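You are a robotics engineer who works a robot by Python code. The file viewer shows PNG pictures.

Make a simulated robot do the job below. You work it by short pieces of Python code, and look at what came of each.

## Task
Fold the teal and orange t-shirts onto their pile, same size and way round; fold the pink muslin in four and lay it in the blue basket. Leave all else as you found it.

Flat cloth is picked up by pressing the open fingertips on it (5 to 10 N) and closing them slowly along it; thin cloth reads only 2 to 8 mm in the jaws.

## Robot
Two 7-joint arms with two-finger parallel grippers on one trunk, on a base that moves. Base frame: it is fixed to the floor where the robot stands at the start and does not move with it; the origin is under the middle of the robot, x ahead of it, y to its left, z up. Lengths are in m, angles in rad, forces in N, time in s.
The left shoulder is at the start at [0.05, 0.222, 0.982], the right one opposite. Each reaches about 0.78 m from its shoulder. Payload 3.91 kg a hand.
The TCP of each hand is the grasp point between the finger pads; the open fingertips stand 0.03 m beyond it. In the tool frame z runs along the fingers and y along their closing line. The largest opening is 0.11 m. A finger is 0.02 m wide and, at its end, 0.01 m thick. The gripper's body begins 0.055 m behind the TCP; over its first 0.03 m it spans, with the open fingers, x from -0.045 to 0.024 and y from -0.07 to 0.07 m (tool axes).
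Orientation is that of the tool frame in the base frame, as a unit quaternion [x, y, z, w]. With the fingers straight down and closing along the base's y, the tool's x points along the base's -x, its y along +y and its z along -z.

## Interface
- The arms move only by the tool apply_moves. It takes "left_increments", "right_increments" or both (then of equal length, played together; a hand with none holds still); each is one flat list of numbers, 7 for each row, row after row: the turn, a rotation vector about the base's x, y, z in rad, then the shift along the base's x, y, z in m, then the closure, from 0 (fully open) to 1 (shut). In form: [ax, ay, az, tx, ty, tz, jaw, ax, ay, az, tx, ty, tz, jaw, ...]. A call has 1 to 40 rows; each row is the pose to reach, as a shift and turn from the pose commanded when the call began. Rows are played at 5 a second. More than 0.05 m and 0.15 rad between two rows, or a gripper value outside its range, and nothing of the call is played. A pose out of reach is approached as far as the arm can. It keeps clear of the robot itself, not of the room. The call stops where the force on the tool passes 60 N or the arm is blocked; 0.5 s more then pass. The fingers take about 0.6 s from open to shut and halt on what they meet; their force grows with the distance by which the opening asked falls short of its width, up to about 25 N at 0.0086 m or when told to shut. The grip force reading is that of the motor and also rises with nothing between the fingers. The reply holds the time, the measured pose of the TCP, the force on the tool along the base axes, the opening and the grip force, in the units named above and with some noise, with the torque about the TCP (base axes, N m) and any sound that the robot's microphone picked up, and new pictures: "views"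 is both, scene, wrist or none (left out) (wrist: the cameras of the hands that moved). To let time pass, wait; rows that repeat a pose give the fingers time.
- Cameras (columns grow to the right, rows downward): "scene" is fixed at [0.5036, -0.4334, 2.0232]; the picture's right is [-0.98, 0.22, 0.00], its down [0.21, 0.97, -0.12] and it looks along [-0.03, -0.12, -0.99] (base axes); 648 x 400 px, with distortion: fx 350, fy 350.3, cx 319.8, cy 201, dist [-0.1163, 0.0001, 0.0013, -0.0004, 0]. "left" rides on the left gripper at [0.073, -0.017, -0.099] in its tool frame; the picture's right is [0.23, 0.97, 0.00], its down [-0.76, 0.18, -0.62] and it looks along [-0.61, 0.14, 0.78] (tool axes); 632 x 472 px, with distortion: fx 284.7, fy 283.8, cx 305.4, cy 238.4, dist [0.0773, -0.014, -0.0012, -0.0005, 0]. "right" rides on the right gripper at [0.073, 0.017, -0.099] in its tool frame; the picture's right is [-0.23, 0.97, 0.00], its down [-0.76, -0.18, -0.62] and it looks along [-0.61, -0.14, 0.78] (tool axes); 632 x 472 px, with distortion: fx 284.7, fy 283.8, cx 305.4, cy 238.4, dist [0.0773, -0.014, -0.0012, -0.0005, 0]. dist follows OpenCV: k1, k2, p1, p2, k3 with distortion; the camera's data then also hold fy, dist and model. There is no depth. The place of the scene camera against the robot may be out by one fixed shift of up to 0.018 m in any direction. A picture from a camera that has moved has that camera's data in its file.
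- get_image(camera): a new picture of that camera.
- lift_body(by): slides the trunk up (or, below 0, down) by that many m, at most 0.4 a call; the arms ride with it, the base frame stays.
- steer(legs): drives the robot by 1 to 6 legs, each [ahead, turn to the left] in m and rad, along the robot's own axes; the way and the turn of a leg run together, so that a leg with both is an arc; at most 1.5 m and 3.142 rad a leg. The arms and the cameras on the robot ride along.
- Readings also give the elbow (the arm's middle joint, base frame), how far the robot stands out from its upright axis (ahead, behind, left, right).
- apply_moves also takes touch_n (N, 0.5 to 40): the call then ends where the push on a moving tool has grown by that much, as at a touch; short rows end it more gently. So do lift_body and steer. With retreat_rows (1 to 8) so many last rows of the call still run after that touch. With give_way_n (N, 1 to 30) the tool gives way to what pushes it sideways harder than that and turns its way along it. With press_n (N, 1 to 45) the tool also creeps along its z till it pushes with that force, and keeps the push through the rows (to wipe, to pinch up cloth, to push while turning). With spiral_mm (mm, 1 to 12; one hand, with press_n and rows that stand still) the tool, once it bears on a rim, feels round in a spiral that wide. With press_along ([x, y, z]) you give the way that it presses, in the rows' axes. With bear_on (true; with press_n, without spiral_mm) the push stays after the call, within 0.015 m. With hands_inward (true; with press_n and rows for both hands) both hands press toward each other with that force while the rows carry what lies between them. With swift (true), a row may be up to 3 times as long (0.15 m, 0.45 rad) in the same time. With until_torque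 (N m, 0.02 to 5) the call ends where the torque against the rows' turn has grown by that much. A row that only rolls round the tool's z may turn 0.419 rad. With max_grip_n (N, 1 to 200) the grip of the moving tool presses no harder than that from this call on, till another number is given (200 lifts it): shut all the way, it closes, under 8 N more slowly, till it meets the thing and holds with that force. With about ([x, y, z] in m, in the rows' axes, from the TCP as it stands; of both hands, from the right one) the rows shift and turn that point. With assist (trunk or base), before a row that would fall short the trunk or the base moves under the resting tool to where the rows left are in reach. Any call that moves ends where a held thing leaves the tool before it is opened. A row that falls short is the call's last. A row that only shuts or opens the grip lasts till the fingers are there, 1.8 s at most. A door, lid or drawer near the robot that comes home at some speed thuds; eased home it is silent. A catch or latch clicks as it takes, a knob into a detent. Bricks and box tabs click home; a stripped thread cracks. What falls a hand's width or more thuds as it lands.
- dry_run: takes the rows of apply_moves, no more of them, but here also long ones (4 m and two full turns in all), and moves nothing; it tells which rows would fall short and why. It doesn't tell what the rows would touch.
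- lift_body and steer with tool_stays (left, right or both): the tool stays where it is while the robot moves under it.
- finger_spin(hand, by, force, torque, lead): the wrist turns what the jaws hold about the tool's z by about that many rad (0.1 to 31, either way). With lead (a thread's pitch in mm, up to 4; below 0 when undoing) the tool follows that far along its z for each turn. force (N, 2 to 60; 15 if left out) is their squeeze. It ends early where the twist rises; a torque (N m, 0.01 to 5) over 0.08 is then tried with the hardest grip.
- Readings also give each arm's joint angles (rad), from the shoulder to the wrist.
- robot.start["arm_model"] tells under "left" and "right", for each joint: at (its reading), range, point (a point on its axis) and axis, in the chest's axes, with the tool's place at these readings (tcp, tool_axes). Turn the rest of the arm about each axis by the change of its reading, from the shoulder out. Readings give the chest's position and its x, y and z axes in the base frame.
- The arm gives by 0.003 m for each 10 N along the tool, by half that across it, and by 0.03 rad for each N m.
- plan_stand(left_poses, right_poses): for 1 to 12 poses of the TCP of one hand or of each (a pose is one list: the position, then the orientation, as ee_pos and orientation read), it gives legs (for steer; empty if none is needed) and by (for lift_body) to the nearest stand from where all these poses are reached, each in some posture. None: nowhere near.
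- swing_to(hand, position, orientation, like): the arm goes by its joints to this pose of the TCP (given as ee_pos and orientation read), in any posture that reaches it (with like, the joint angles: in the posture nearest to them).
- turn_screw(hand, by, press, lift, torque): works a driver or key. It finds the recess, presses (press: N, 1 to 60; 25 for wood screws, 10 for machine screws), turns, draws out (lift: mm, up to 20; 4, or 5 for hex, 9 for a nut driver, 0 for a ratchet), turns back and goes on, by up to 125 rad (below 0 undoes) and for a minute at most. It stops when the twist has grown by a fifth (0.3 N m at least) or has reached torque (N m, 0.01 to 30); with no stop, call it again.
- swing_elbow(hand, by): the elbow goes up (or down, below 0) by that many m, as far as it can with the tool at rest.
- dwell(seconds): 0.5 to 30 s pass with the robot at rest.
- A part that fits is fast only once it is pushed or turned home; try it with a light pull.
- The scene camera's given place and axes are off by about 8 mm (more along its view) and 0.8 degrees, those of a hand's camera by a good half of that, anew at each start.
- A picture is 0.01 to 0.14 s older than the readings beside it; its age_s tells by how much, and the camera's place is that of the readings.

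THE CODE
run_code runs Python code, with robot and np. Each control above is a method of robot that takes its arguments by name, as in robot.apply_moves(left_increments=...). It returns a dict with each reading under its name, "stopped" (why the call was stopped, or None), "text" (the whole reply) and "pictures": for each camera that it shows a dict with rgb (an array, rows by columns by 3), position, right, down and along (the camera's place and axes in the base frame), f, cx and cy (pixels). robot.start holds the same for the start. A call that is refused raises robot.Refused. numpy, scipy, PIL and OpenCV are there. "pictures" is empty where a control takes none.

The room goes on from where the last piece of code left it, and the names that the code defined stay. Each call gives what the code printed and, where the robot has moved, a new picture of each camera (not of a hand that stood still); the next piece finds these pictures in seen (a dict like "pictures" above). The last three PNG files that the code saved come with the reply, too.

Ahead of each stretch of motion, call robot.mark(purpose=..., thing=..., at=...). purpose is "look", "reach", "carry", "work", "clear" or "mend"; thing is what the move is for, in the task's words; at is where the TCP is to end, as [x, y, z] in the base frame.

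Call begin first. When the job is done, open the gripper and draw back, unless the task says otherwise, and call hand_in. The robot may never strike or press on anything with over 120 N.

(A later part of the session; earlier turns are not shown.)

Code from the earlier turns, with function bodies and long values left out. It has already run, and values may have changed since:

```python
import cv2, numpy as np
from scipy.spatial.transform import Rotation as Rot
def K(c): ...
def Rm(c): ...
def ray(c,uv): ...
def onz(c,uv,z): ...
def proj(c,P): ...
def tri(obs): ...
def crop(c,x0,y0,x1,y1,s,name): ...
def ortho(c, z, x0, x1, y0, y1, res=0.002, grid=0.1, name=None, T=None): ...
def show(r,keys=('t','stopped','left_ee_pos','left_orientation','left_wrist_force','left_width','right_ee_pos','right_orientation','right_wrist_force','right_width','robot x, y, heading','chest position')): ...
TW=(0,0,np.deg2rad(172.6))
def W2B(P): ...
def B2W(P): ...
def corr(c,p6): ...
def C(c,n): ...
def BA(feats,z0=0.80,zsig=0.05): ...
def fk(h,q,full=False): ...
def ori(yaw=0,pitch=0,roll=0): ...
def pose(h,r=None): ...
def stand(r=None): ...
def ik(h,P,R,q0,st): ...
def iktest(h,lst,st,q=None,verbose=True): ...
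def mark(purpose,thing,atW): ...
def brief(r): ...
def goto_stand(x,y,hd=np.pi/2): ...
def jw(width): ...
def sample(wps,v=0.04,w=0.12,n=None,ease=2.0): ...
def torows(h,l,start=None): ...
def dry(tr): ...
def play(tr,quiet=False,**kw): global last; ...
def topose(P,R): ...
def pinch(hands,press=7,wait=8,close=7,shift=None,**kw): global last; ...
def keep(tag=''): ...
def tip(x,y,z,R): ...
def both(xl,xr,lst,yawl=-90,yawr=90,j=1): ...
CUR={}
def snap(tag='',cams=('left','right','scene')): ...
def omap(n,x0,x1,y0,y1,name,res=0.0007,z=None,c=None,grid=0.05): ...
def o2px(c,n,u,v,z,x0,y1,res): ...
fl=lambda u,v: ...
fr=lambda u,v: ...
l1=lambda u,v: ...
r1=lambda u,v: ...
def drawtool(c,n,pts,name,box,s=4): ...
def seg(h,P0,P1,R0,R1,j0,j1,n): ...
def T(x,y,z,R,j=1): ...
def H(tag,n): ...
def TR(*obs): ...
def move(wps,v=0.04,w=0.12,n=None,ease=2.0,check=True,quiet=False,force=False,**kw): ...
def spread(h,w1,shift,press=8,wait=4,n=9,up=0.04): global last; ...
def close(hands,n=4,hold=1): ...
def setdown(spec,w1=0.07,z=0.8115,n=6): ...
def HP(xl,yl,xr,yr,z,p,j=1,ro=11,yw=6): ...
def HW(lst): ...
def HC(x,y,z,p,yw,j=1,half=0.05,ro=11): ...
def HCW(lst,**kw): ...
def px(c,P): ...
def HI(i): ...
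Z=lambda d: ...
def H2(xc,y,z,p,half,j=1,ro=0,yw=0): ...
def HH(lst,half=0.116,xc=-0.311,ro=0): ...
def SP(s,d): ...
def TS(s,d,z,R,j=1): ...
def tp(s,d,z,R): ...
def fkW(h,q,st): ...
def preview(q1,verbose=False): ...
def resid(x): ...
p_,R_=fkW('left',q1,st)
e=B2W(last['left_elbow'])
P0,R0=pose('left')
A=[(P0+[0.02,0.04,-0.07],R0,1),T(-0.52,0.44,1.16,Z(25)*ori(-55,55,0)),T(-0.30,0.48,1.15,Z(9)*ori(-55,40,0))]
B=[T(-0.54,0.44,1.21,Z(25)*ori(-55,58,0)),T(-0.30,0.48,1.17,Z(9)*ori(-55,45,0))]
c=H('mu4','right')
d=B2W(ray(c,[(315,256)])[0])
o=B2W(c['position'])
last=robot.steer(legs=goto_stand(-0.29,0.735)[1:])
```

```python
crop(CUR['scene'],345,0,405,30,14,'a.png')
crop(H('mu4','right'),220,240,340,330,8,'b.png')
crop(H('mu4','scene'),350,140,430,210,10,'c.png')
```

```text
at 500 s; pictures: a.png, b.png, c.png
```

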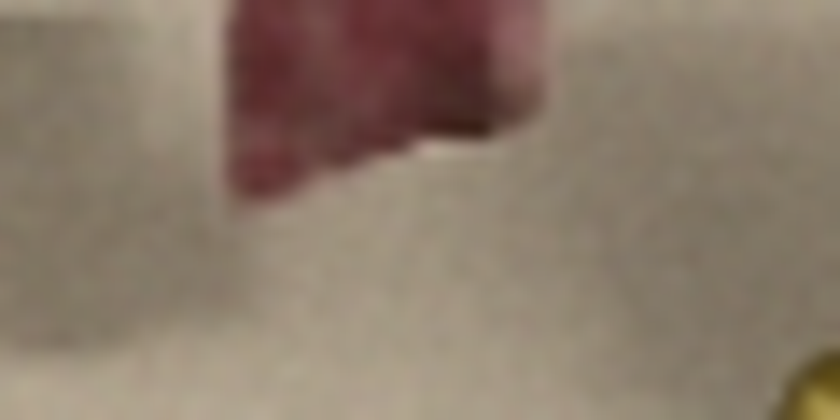

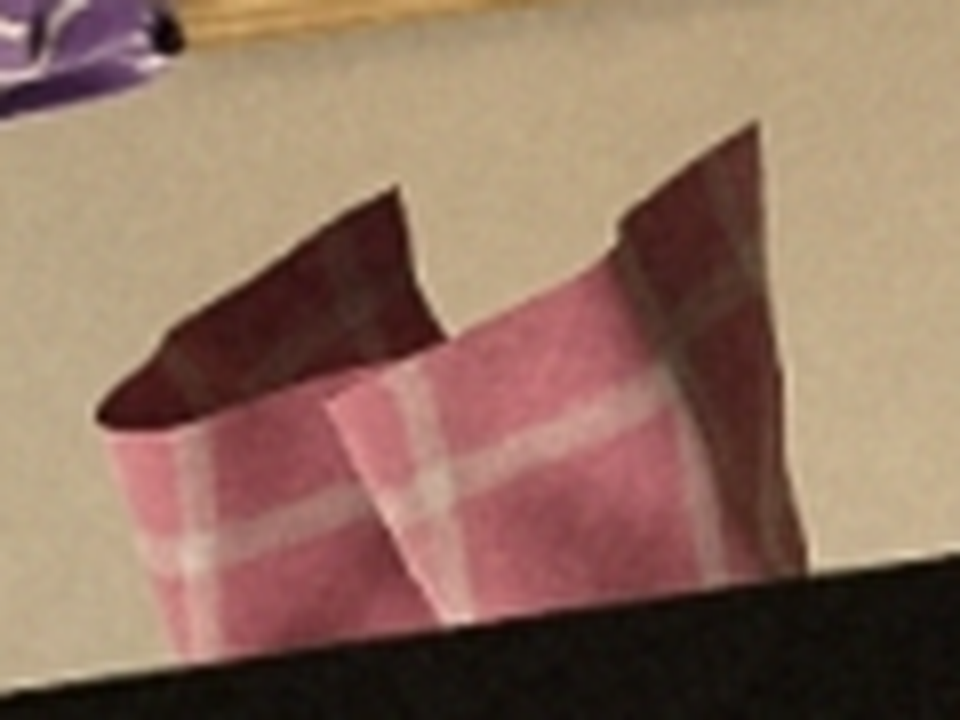

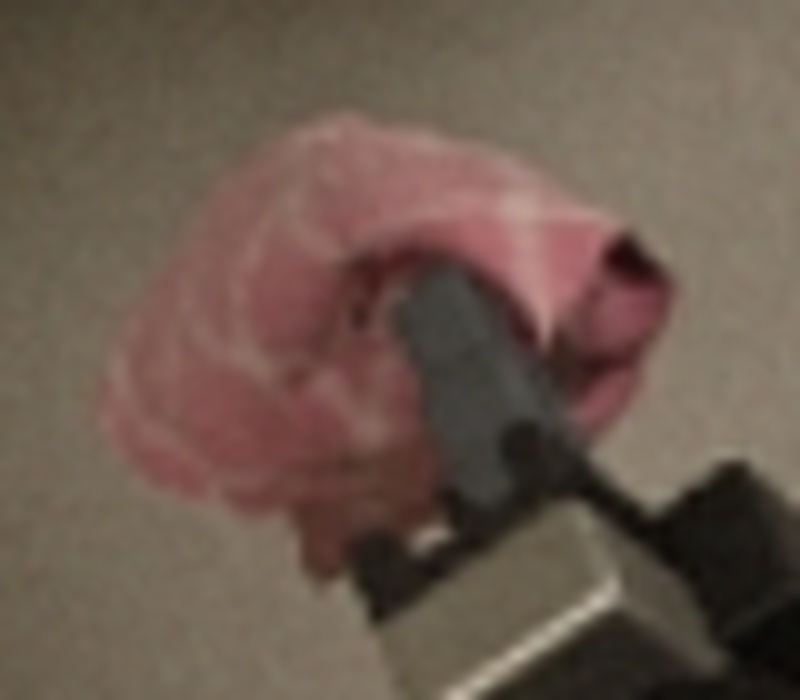

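```python
mark('carry','pink muslin',[-0.32,1.06,0.85])
wp={'left':[T(-0.33,1.27,1.125,Z(-45)*ori(-55,34,0)),T(-0.32,1.32,1.09,Z(-88)*ori(-55,26,0)),T(-0.32,1.25,1.0,Rot.from_euler('x',8,degrees=True)*Z(-90)*ori(-55,20,0)),
            T(-0.32,1.15,0.905,Rot.from_euler('x',16,degrees=True)*Z(-90)*ori(-55,14,0)),T(-0.32,1.07,0.825,Rot.from_euler('x',16,degrees=True)*Z(-90)*ori(-55,10,0))],
    'right':[T(-0.115,1.18,1.0,ori(90,0,34),jw(0.1)),T(-0.118,1.19,0.995,ori(90,0,28),jw(0.1)),T(-0.122,1.20,0.985,ori(90,0,22),jw(0.1)),T(-0.13,1.21,0.975,ori(90,0,15),jw(0.1)),T(-0.15,1.22,0.96,ori(90,0,8),jw(0.1))]}
move(wp,v=0.03,w=0.135)
snap('mu7')
omap('right',-0.50,-0.15,0.95,1.42,'b.png',0.0005,z=0.80)
omap('scene',-0.50,-0.15,0.95,1.42,'c.png',0.0005,z=0.80)
```

```text
DRY: every row is in reach
t=507.1 stopped=None
 left P=[-0.3253  1.0622  0.8532] z=[ 0.18  0.27 -0.95] y=[0.81 0.51 0.3 ] F=[-0.2  0.5  0.6] w=0.0023 gf=13.7 q=[ 1.11  0.54 -1.51  2.24  0.86 -1.52 -0.9 ]
 right P=[-0.1458  1.2201  0.9894] z=[-0.14 -0.   -0.99] y=[-0. -1.  0.] F=[ 1.6 -0.2  1.4] w=0.0998 gf=0.1 q=[ 1.56  0.64 -1.39  1.56  1.64 -1.63 -0.64] 
 stand [-0.29   0.731  1.13   1.57 ] left joints allow a turn about the tool's z of: [2.967, -4.538] right joints allow a turn about the tool's z of: [3.665, -2.269]
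at 507 s; pictures: scene, right, left, b.png, c.png
```

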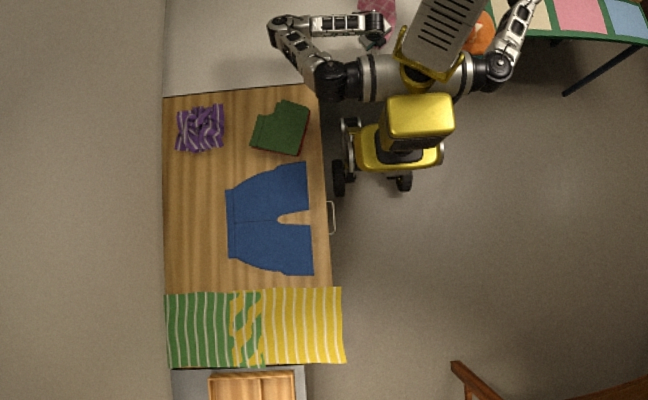

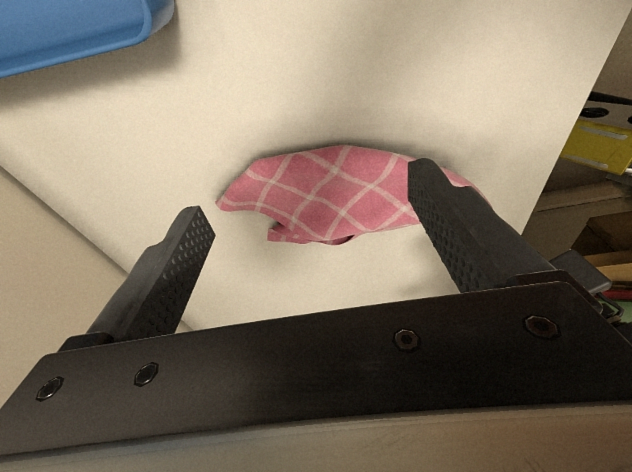

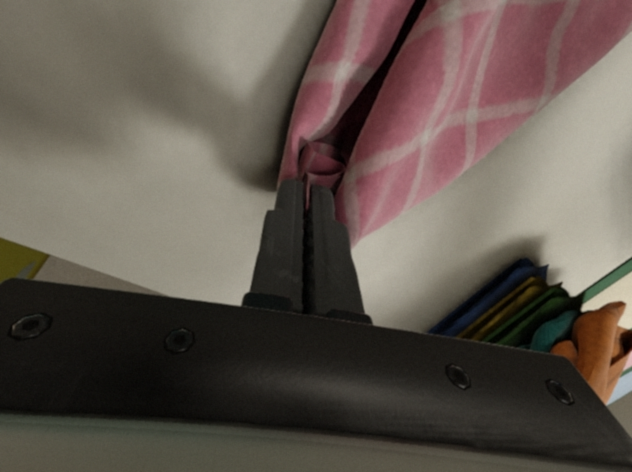

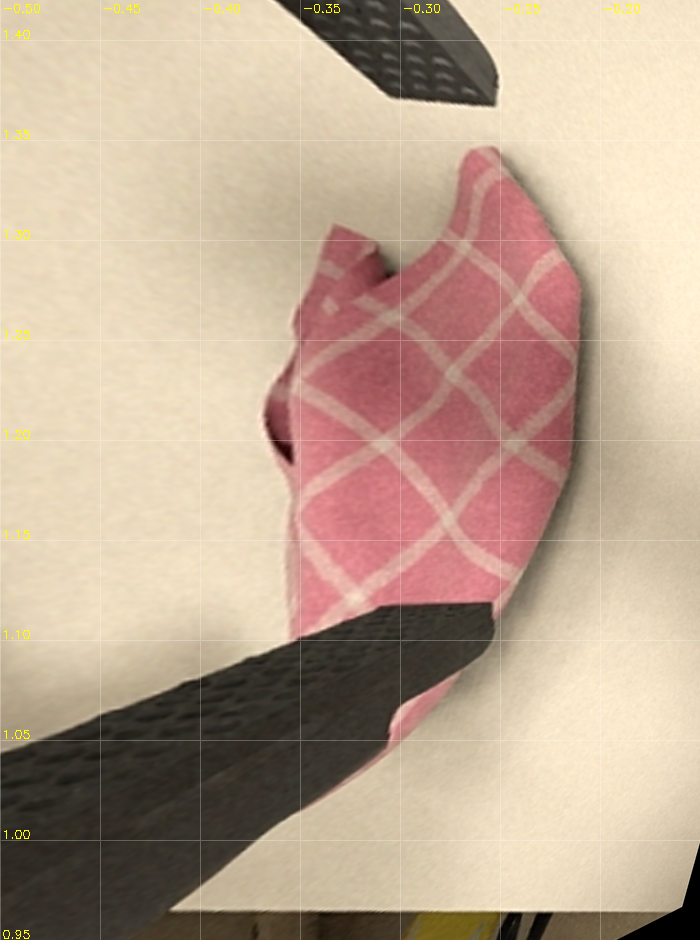

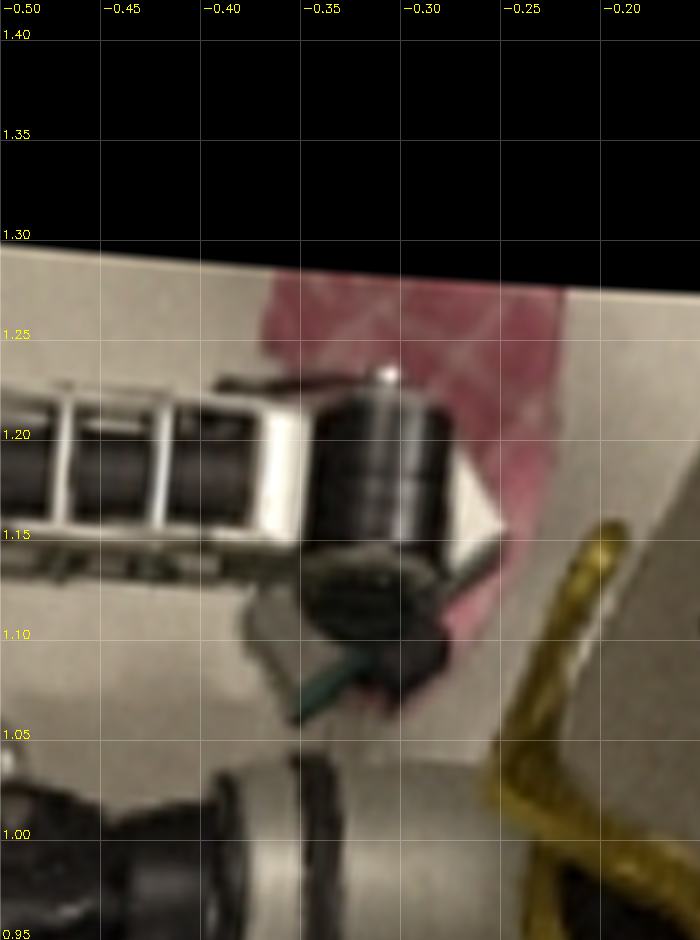

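```python
mark('clear','pink muslin',[-0.40,1.17,0.96])
R0=pose('left')[1]
wp={'left':[T(-0.32,1.06,0.805,R0,1),T(-0.32,1.052,0.808,R0,jw(0.03)),T(-0.325,1.04,0.86,R0,jw(0.035)),T(-0.37,1.10,0.93,ori(-115,5,-5),jw(0.07)),T(-0.385,1.19,0.93,ori(-95,0,0),jw(0.10))]}
move(wp,v=0.03)
snap('mu8')
crop(CUR['left'],100,20,520,300,3,'a.png')
omap('left',-0.47,-0.17,1.0,1.38,'b.png',0.0004,z=0.80)
omap('right',-0.47,-0.17,1.0,1.38,'c.png',0.0004,z=0.80)
```

```text
DRY: every row is in reach
t=510.8 stopped=None
 left P=[-0.3848  1.1896  0.9601] z=[ 0.   -0.01 -1.  ] y=[ 0.08  1.   -0.01] F=[0.5 1.  0.2] w=0.1010 gf=0.0 q=[ 1.42  0.48 -1.3   1.64  1.45 -1.78 -0.52]
 right P=[-0.1456  1.22    0.9895] z=[-0.14 -0.   -0.99] y=[-0. -1.  0.] F=[ 1.2 -0.1  1.6] w=0.0998 gf=0.0 q=[ 1.56  0.64 -1.39  1.56  1.65 -1.63 -0.64] 
 stand [-0.29   0.731  1.129  1.57 ] left joints allow a turn about the tool's z of: [2.443, -3.491]
at 511 s; pictures: scene, left, a.png, b.png, c.png
```

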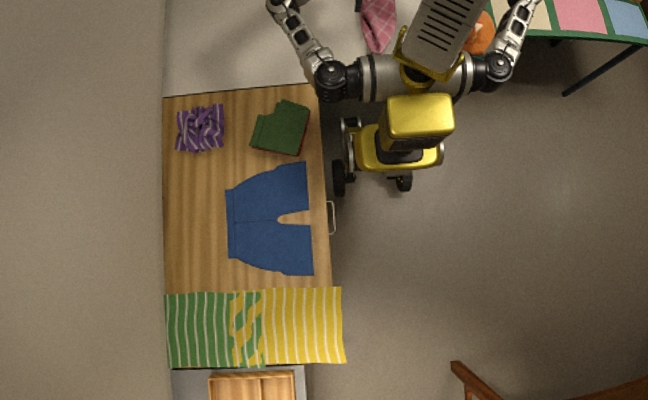

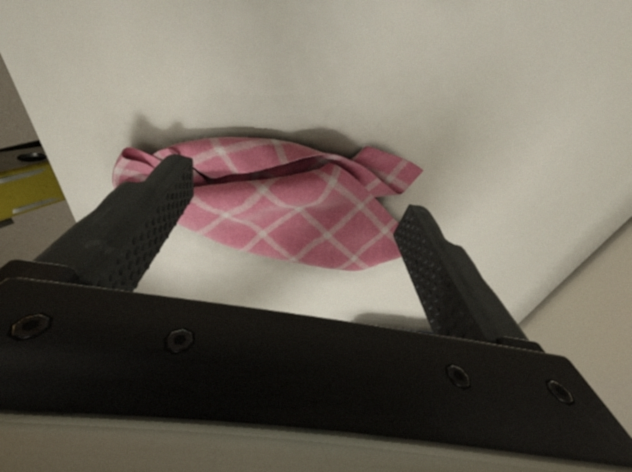

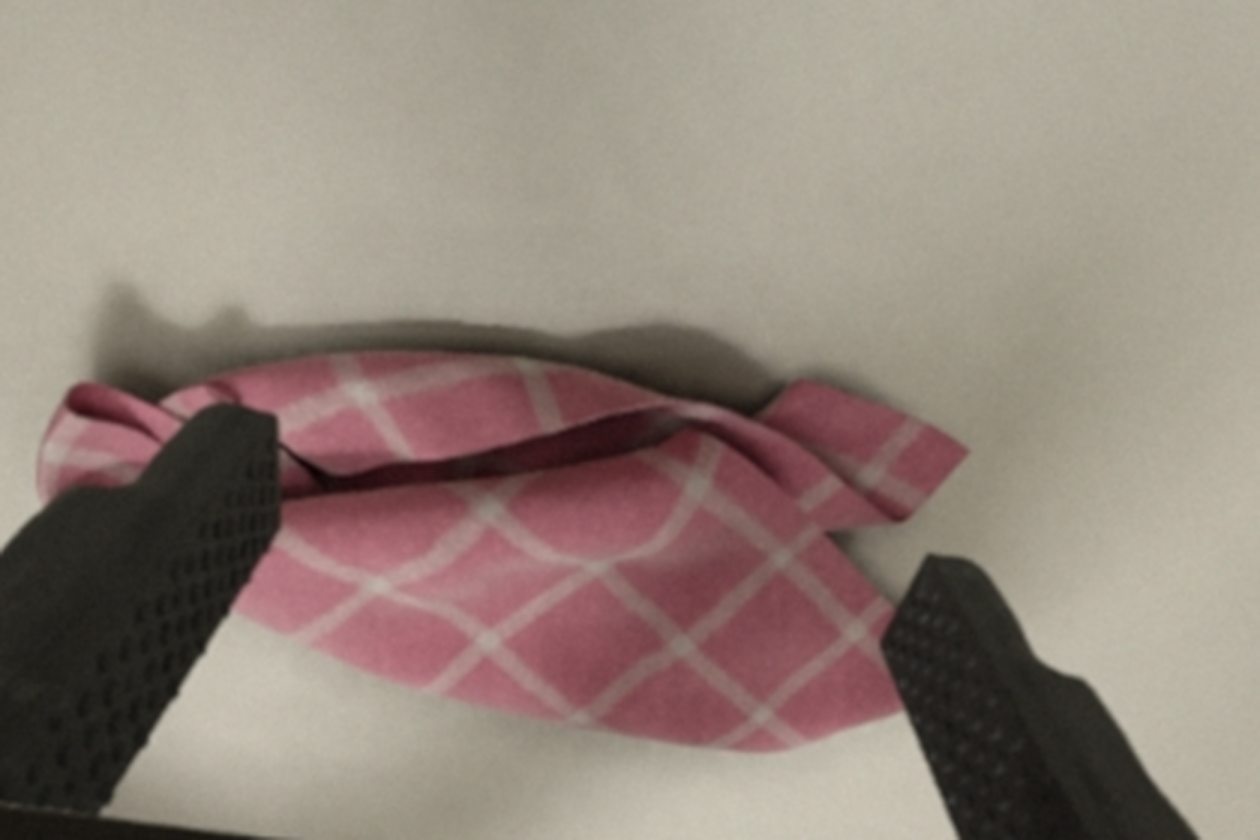

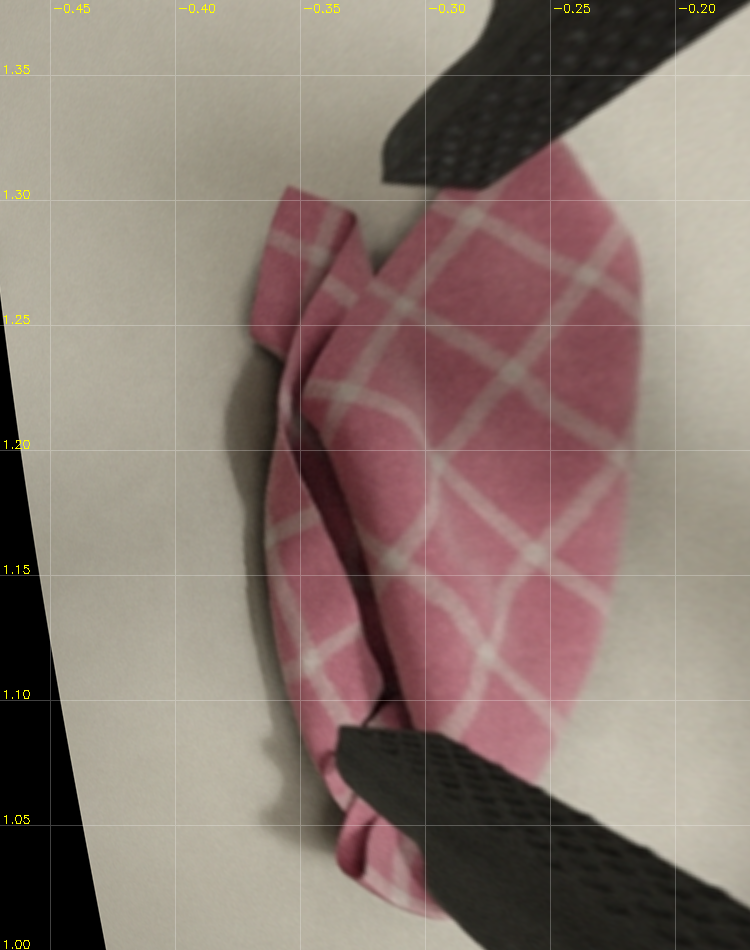

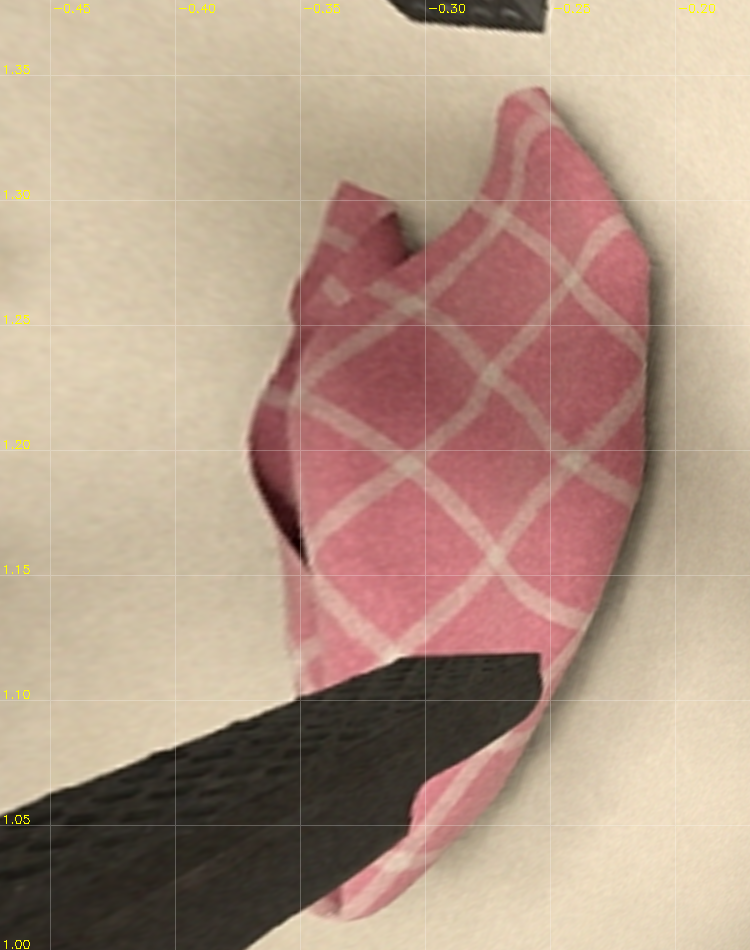

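```python
L=H('mu8','left'); Rr=H('mu8','right')
def tri2(pl,pr,z=0.80): return TR((L,px(L,list(pl)+[z])),(Rr,px(Rr,list(pr)+[z])))
print('K1'); tri2((-0.3548,1.3058),(-0.333,1.3075))
print('fold by K1'); tri2((-0.328,1.294),(-0.312,1.296))
print('K1 side'); tri2((-0.370,1.246),(-0.354,1.252))
print('cross a'); tri2((-0.281,1.293),(-0.269,1.295))
print('cross b'); tri2((-0.308,1.257),(-0.305,1.258))
print('cross c'); tri2((-0.266,1.231),(-0.274,1.230))
print('cross d'); tri2((-0.235,1.269),(-0.241,1.268))
crop(CUR['right'],200,130,340,260,7,'a.png')
```

```text
K1
[-0.3485  1.3136  0.7844] [[0.1, 0.0], [0.1, -0.0]]
fold by K1
[-0.3222  1.2995  0.7887] [[0.4, 0.1], [0.3, -0.1]]
K1 side
[-0.3659  1.2517  0.7882] [[2.7, 0.5], [1.6, -0.6]]
cross a
[-0.2752  1.2973  0.7917] [[0.5, 0.2], [0.4, -0.2]]
cross b
[-0.3067  1.258   0.7979] [[0.4, 0.1], [0.3, -0.1]]
cross c
[-0.2699  1.2297  0.8053] [[-0.2, -0.0], [-0.2, 0.1]]
cross d
[-0.2385  1.2673  0.804 ] [[-0.3, -0.0], [-0.2, 0.1]]
at 511 s; pictures: a.png
```

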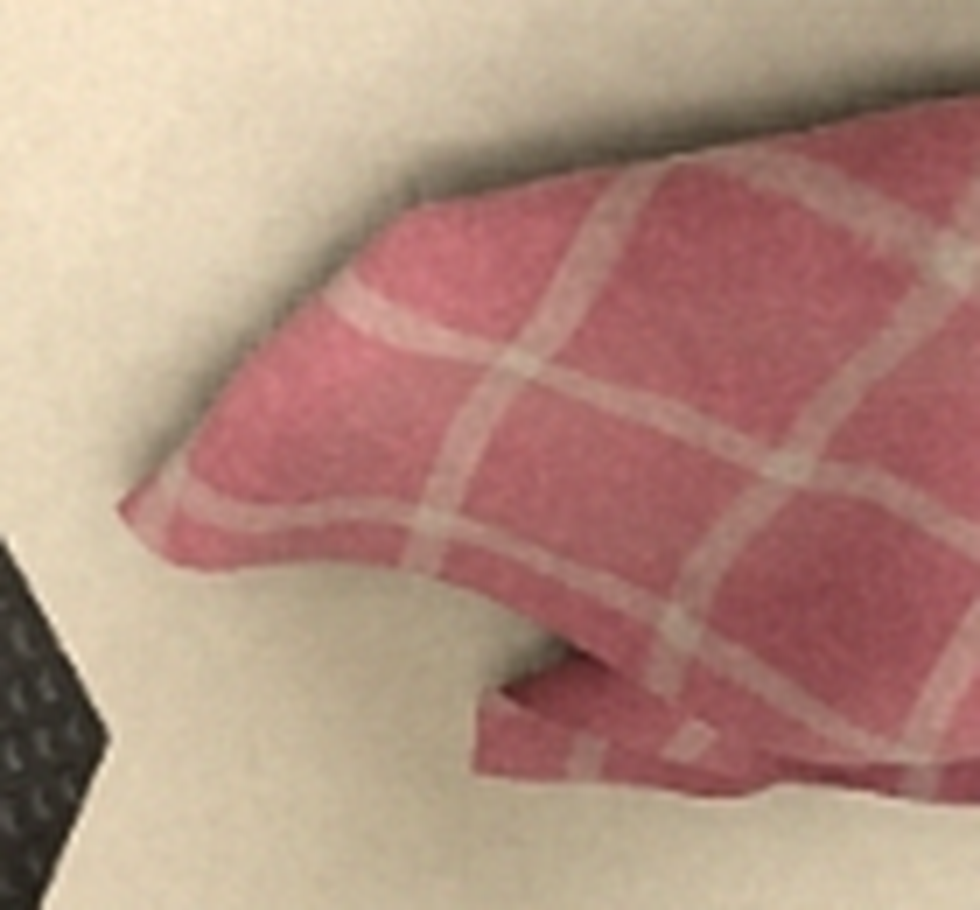

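```python
mark('reach','pink muslin',[-0.30,1.315,0.812])
last=robot.steer(legs=[[0.037,0]]); brief(last)
RL=Z(-25)*ori(-90,-1,-10); RR=Z(8)*ori(90,0,12)
wp={'left':[T(-0.36,1.28,0.87,Z(-18)*ori(-90,0,-8),jw(0.06)),T(-0.343,1.30,0.82,RL,jw(0.044))],
    'right':[T(-0.21,1.31,0.89,Z(5)*ori(90,0,11),jw(0.07)),T(-0.255,1.333,0.83,RR,jw(0.056))]}
move(wp,v=0.035)
snap('mu9')
omap('left',-0.42,-0.2,1.2,1.40,'b.png',0.0003,z=0.785)
omap('right',-0.40,-0.18,1.2,1.40,'c.png',0.0003,z=0.795)
```

```text
t=511.9 stopped=None
 left P=[-0.3848  1.227   0.9599] z=[ 0.   -0.01 -1.  ] y=[ 0.08  1.   -0.01] F=[1.1 0.3 0. ] w=0.1010 gf=0.1 q=[ 1.42  0.48 -1.3   1.64  1.45 -1.78 -0.52]
 right P=[-0.1457  1.2571  0.9892] z=[-0.14 -0.   -0.99] y=[-0. -1.  0.] F=[0.2 0.5 0.9] w=0.0998 gf=0.1 q=[ 1.56  0.64 -1.39  1.56  1.65 -1.63 -0.64] 
 stand [-0.29   0.768  1.129  1.566] 
DRY: every row is in reach
t=514.1 stopped=None
 left P=[-0.3477  1.3028  0.8495] z=[ 0.15 -0.09 -0.98] y=[ 0.42  0.91 -0.02] F=[-0.1  0.6  1.6] w=0.0454 gf=0.1 q=[ 1.27  0.24 -1.33  1.04  1.4  -1.52 -1.24]
 right P=[-0.2488  1.3335  0.8595] z=[-0.21 -0.03 -0.98] y=[ 0.14 -0.99  0.  ] F=[ 0.8 -0.2  1.4] w=0.0548 gf=0.0 q=[ 1.35  0.17 -1.44  0.88  1.52 -1.4  -1.02] 
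 stand [-0.29   0.768  1.129  1.566] left joints allow a turn about the tool's z of: [1.745, -4.189] right joints allow a turn about the tool's z of: [4.014, -1.92]
at 514 s; pictures: scene, right, left, b.png, c.png
```

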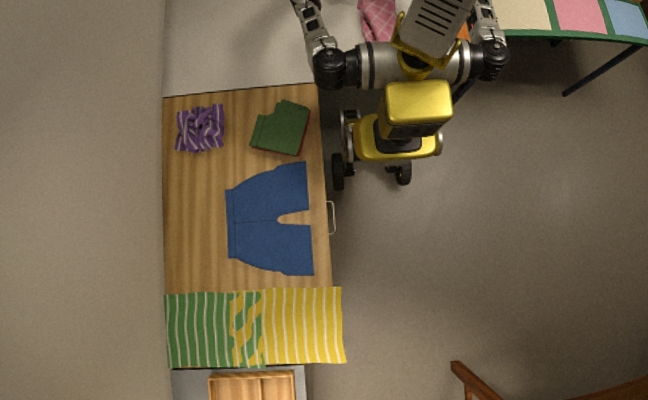

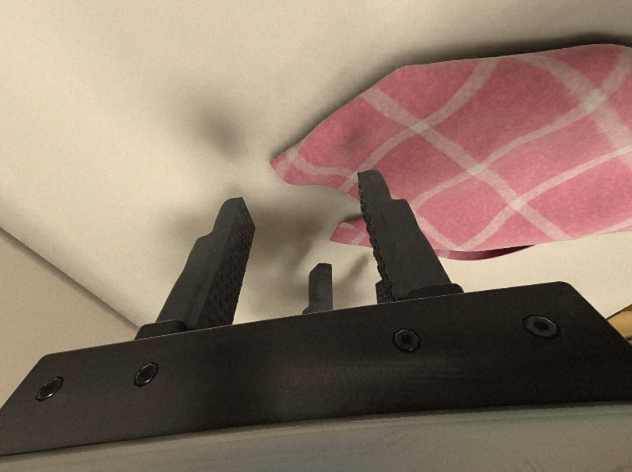

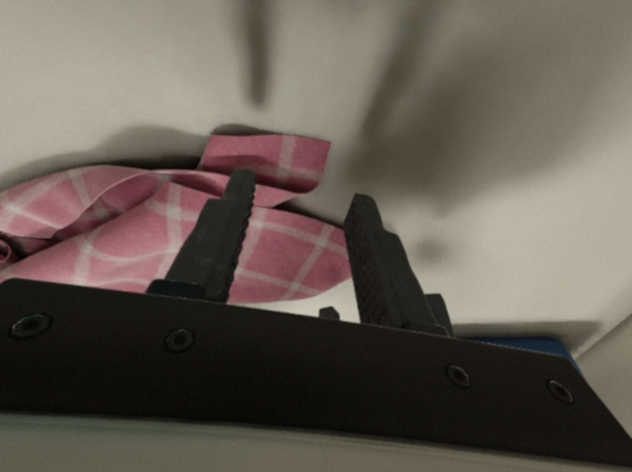

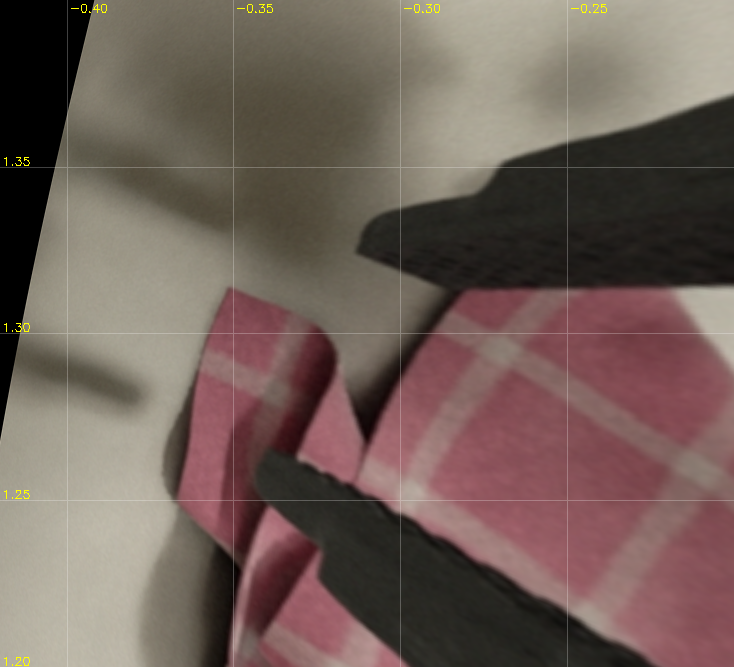

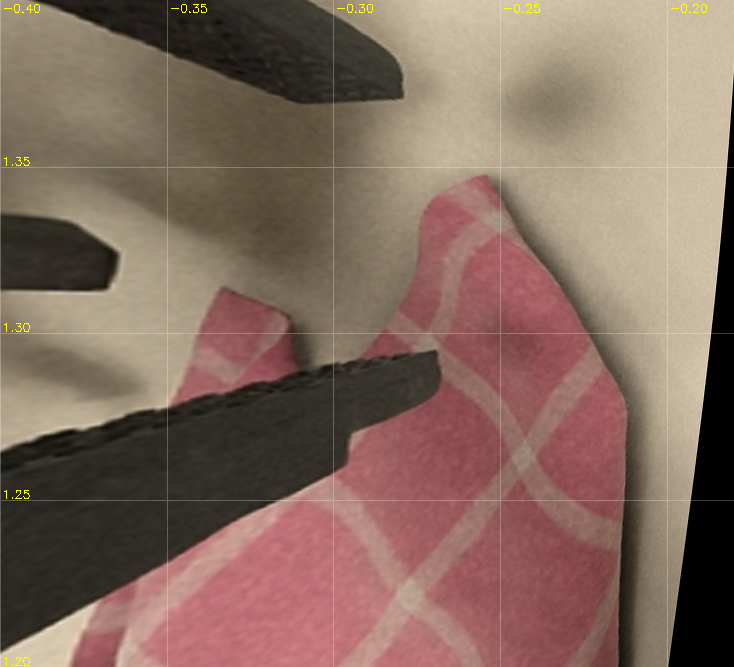

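```python
wp={'left':[T(-0.342,1.301,0.80,RL,jw(0.044)),T(-0.3415,1.3015,0.7815,RL,jw(0.044))],
    'right':[T(-0.255,1.333,0.80,RR,jw(0.056)),T(-0.255,1.333,0.7825,RR,jw(0.056))]}
move(wp,v=0.02)
pinch(['left','right'],press=7,wait=3,close=7,shift={'left':[-0.016*0.42,-0.016*0.91,0],'right':[0.003,-0.02,0]})
```

```text
DRY: every row is in reach
t=515.5 stopped=None
 left P=[-0.3452  1.3037  0.8118] z=[ 0.15 -0.09 -0.98] y=[ 0.42  0.91 -0.02] F=[0.3 1.  2.9] w=0.0454 gf=0.0 q=[ 1.21  0.2  -1.35  0.97  1.37 -1.46 -1.28]
 right P=[-0.249   1.3341  0.8132] z=[-0.2  -0.02 -0.98] y=[ 0.14 -0.99 -0.  ] F=[ 0.1 -1.5  6.1] w=0.0548 gf=0.2 q=[ 1.3   0.13 -1.49  0.8   1.52 -1.31 -1.07] 
 stand [-0.29   0.768  1.129  1.566] left joints allow a turn about the tool's z of: [1.571, -4.363] right joints allow a turn about the tool's z of: [4.014, -1.92]
t=517.9 stopped=None
 left P=[-0.3513  1.2899  0.8121] z=[ 0.15 -0.08 -0.98] y=[ 0.42  0.91 -0.01] F=[2.8 3.1 6.4] w=0.0021 gf=19.7 q=[ 1.19  0.27 -1.34  1.09  1.36 -1.45 -1.23]
 right P=[-0.2467  1.315   0.813 ] z=[-0.21 -0.02 -0.98] y=[ 0.14 -0.99 -0.01] F=[-1.   0.4  9.2] w=0.0027 gf=19.9 q=[ 1.28  0.21 -1.49  0.97  1.5  -1.3  -0.98] 
 stand [-0.29   0.768  1.128  1.566] left joints allow a turn about the tool's z of: [1.745, -4.363] right joints allow a turn about the tool's z of: [4.014, -1.92]
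at 518 s; pictures: scene, right, left
```

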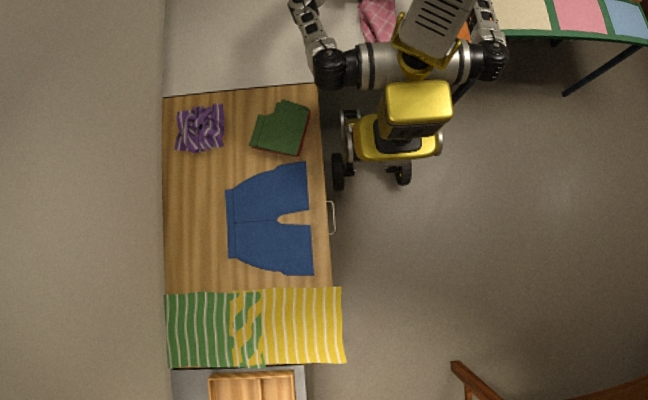

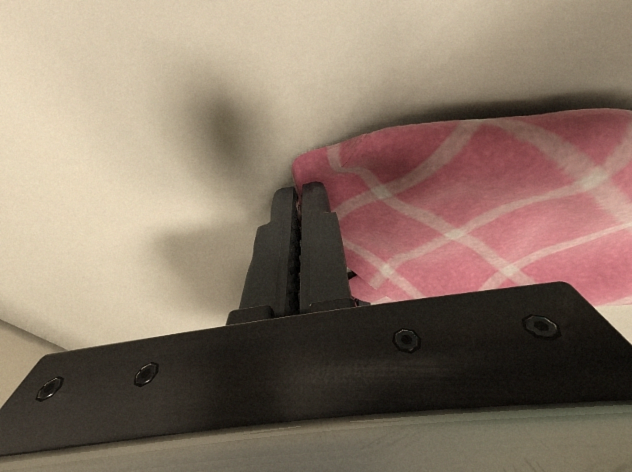

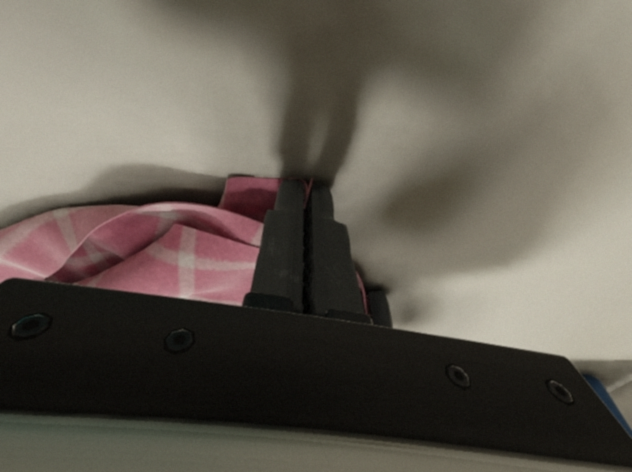

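```python
mark('work','pink muslin',[-0.30,1.16,0.97])
wp={'left':[T(-0.36,1.28,0.83,Z(-20)*ori(-90,0,-9)),T(-0.395,1.22,0.90,Z(-5)*ori(-90,0,-6)),T(-0.415,1.15,0.94,ori(-90,0,-4))],
    'right':[T(-0.245,1.305,0.83,Z(8)*ori(90,0,11)),T(-0.22,1.23,0.90,Z(3)*ori(90,0,7)),T(-0.205,1.15,0.94,ori(90,0,4))]}
move(wp,v=0.03)
snap('mu10')
crop(CUR['scene'],320,0,440,70,9,'a.png')
```

```text
DRY: every row is in reach
t=520.6 stopped=None
 left P=[-0.4177  1.1488  0.9662] z=[ 0.07 -0.01 -1.  ] y=[-0.    1.   -0.01] F=[0.4 2.2 0.2] w=0.0021 gf=19.9 q=[ 1.32  0.7  -1.19  2.03  1.52 -1.79 -0.28]
 right P=[-0.2019  1.1493  0.9662] z=[-0.07 -0.   -1.  ] y=[ 0. -1.  0.] F=[-0.4  0.5  1.3] w=0.0027 gf=19.4 q=[ 1.51  0.61 -1.42  1.99  1.59 -1.63 -0.2 ] 
 stand [-0.29   0.768  1.129  1.566] left joints allow a turn about the tool's z of: [2.618, -3.316] right joints allow a turn about the tool's z of: [3.142, -2.793]
at 521 s; pictures: scene, right, left, a.png
```

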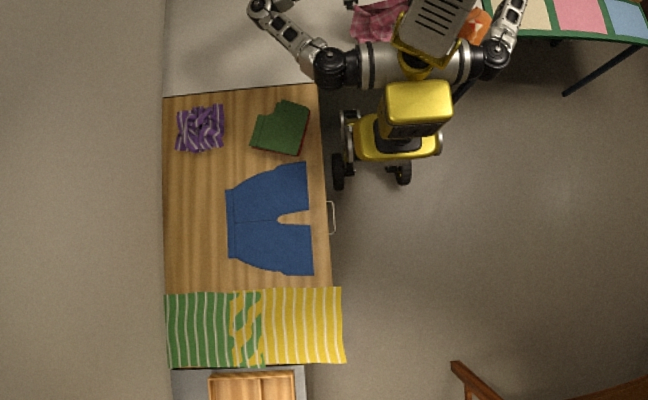

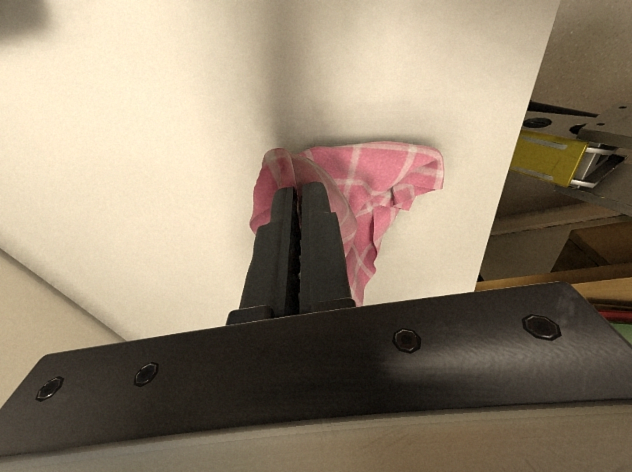

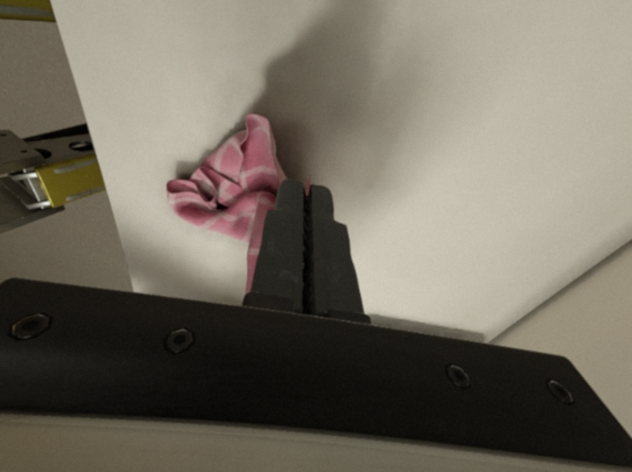

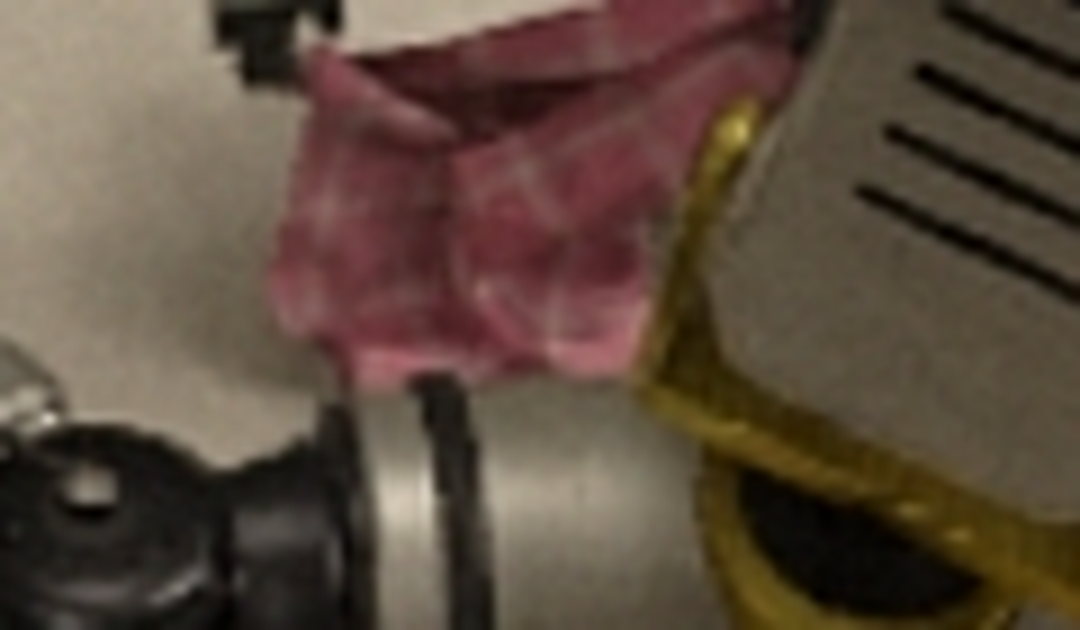

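```python
wp={'left':[T(-0.42,1.23,0.88,ori(-90,0,-3)),T(-0.425,1.31,0.805,ori(-90,0,0))],
    'right':[T(-0.21,1.23,0.88,ori(90,0,3)),T(-0.215,1.31,0.805,ori(90,0,0))]}
move(wp,v=0.03)
wp={'right':[T(-0.215,1.315,0.797,ori(90,0,0),1),T(-0.213,1.328,0.80,ori(90,0,0),jw(0.03)),T(-0.21,1.33,0.85,ori(90,0,0),jw(0.04)),T(-0.20,1.20,0.95,ori(90,0,0),jw(0.10))]}
move(wp,v=0.035)
snap('mu11')
crop(CUR['right'],100,0,520,300,3,'a.png')
omap('right',-0.5,-0.15,1.0,1.38,'b.png',0.0004,z=0.80)
```

```text
DRY: every row is in reach
t=523.1 stopped=None
 left P=[-0.425   1.3103  0.8344] z=[ 0.  0. -1.] y=[-0.  1.  0.] F=[-0.4  0.3  2.3] w=0.0021 gf=20.0 q=[ 1.23  0.39 -1.33  1.17  1.24 -1.54 -0.82]
 right P=[-0.2161  1.3097  0.8346] z=[ 0.  0. -1.] y=[-0. -1. -0.] F=[ 1.4 -1.2  2.8] w=0.0027 gf=19.3 q=[ 1.35  0.24 -1.55  1.08  1.4  -1.44 -0.72] 
 stand [-0.29   0.768  1.129  1.566] left joints allow a turn about the tool's z of: [2.094, -4.538] right joints allow a turn about the tool's z of: [3.84, -2.269]
DRY: every row is in reach
t=525.5 stopped=None
 left P=[-0.425   1.3104  0.8343] z=[ 0.  0. -1.] y=[-0.  1.  0.] F=[-0.3  0.4  2.3] w=0.0021 gf=19.5 q=[ 1.23  0.39 -1.33  1.17  1.24 -1.54 -0.82]
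 right P=[-0.1995  1.1998  0.9803] z=[ 0. -0. -1.] y=[ 0. -1.  0.] F=[0.5 1.2 1. ] w=0.0998 gf=0.0 q=[ 1.57  0.52 -1.43  1.75  1.6  -1.71 -0.34] 
 stand [-0.29   0.768  1.128  1.566] right joints allow a turn about the tool's z of: [3.316, -2.618]
at 525 s; pictures: scene, right, left, a.png, b.png
```

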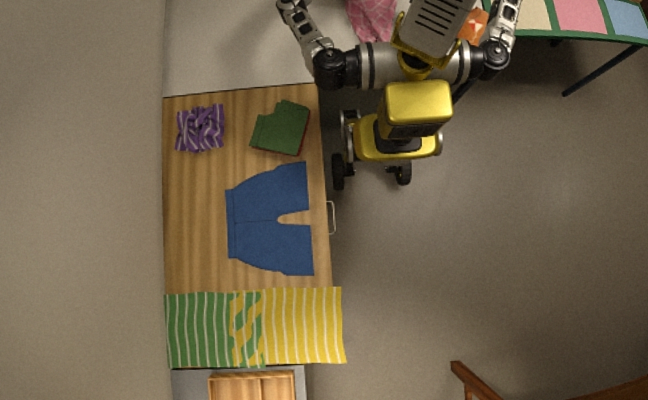

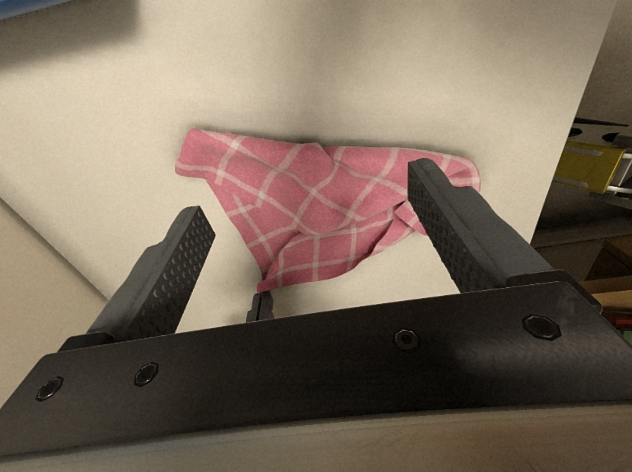

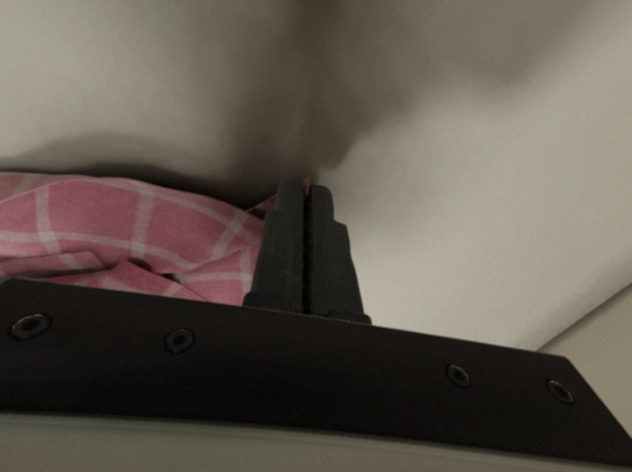

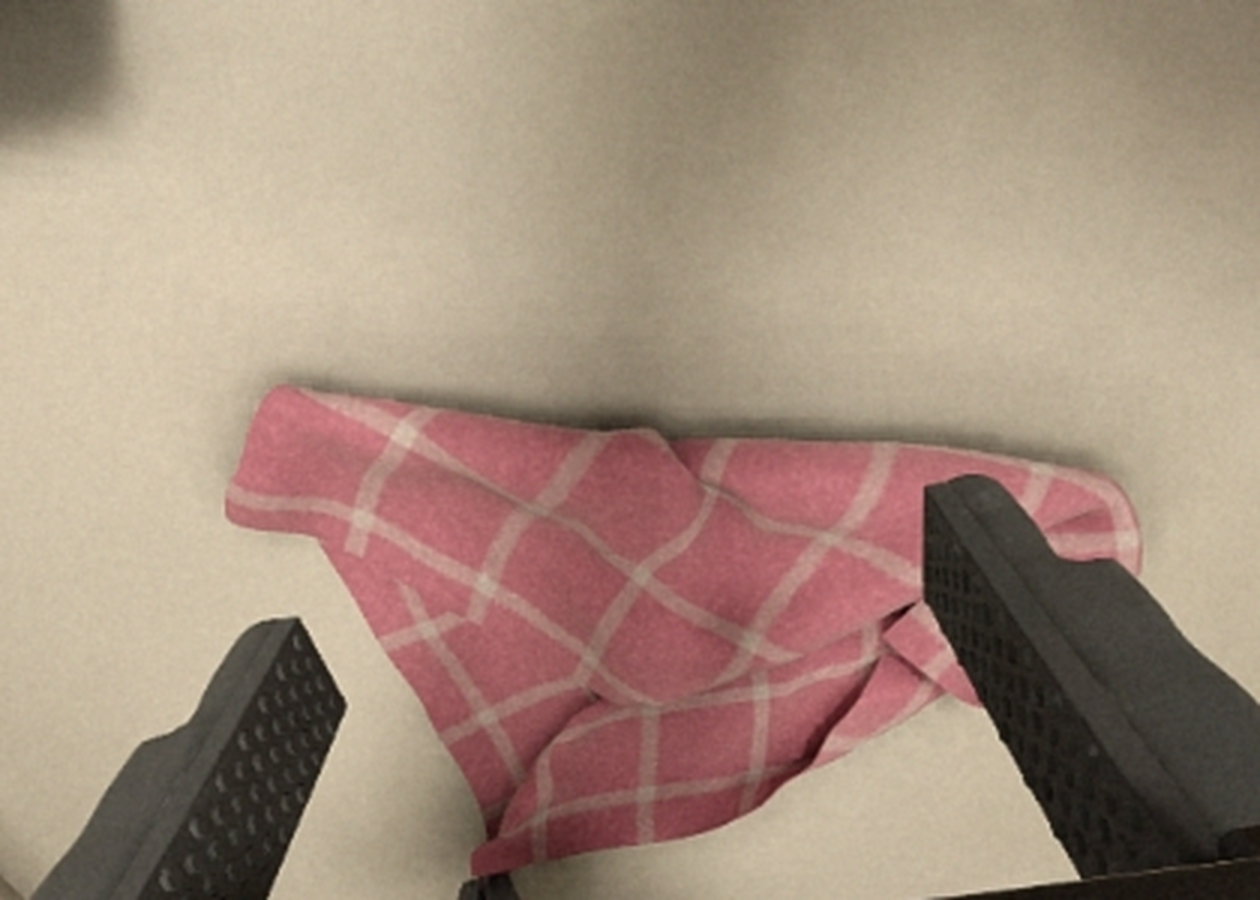

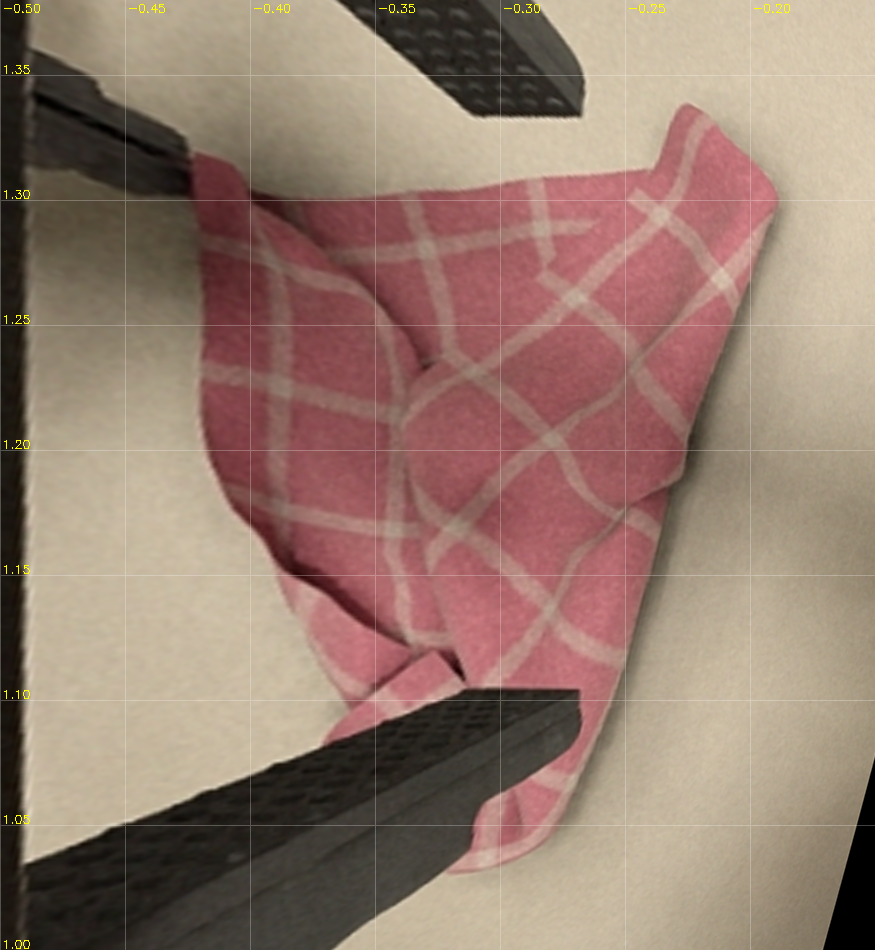

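```python
mark('reach','pink muslin',[-0.31,1.24,0.82])
wp={'left':[T(-0.425,1.31,0.803,ori(-90,0,-10)),T(-0.425,1.31,0.80,ori(-90,0,-22))],
    'right':[T(-0.25,1.22,0.90,ori(110,0,3),jw(0.09)),T(-0.285,1.235,0.865,ori(128,0,5),jw(0.08))]}
move(wp,v=0.035)
snap('mu12')
crop(CUR['right'],150,20,480,300,3.5,'a.png')
ortho(H('mu11','right'),0.79,-0.42,-0.2,1.13,1.35,0.00025,0.05,'b.png',TW)
ortho(H('mu12','right'),0.79,-0.42,-0.2,1.13,1.35,0.00025,0.05,'c.png',TW)
```

```text
DRY: every row is in reach
t=527.4 stopped=None
 left P=[-0.4364  1.3103  0.8278] z=[ 0.37 -0.   -0.93] y=[ 0.  1. -0.] F=[ 1.4 -0.5  0.3] w=0.0021 gf=20.0 q=[ 1.11  0.53 -1.17  1.18  1.48 -1.36 -1.04]
 right P=[-0.283   1.2349  0.895 ] z=[-0.09  0.01 -1.  ] y=[ 0.61 -0.79 -0.06] F=[ 1.4 -0.4  1.3] w=0.0806 gf=0.0 q=[ 1.42  0.27 -1.5   1.46  1.45 -1.49 -1.05] 
 stand [-0.29   0.768  1.129  1.566] left joints allow a turn about the tool's z of: [1.92, -4.014] right joints allow a turn about the tool's z of: [4.014, -1.92]
at 527 s; pictures: scene, right, left, a.png, b.png, c.png
```

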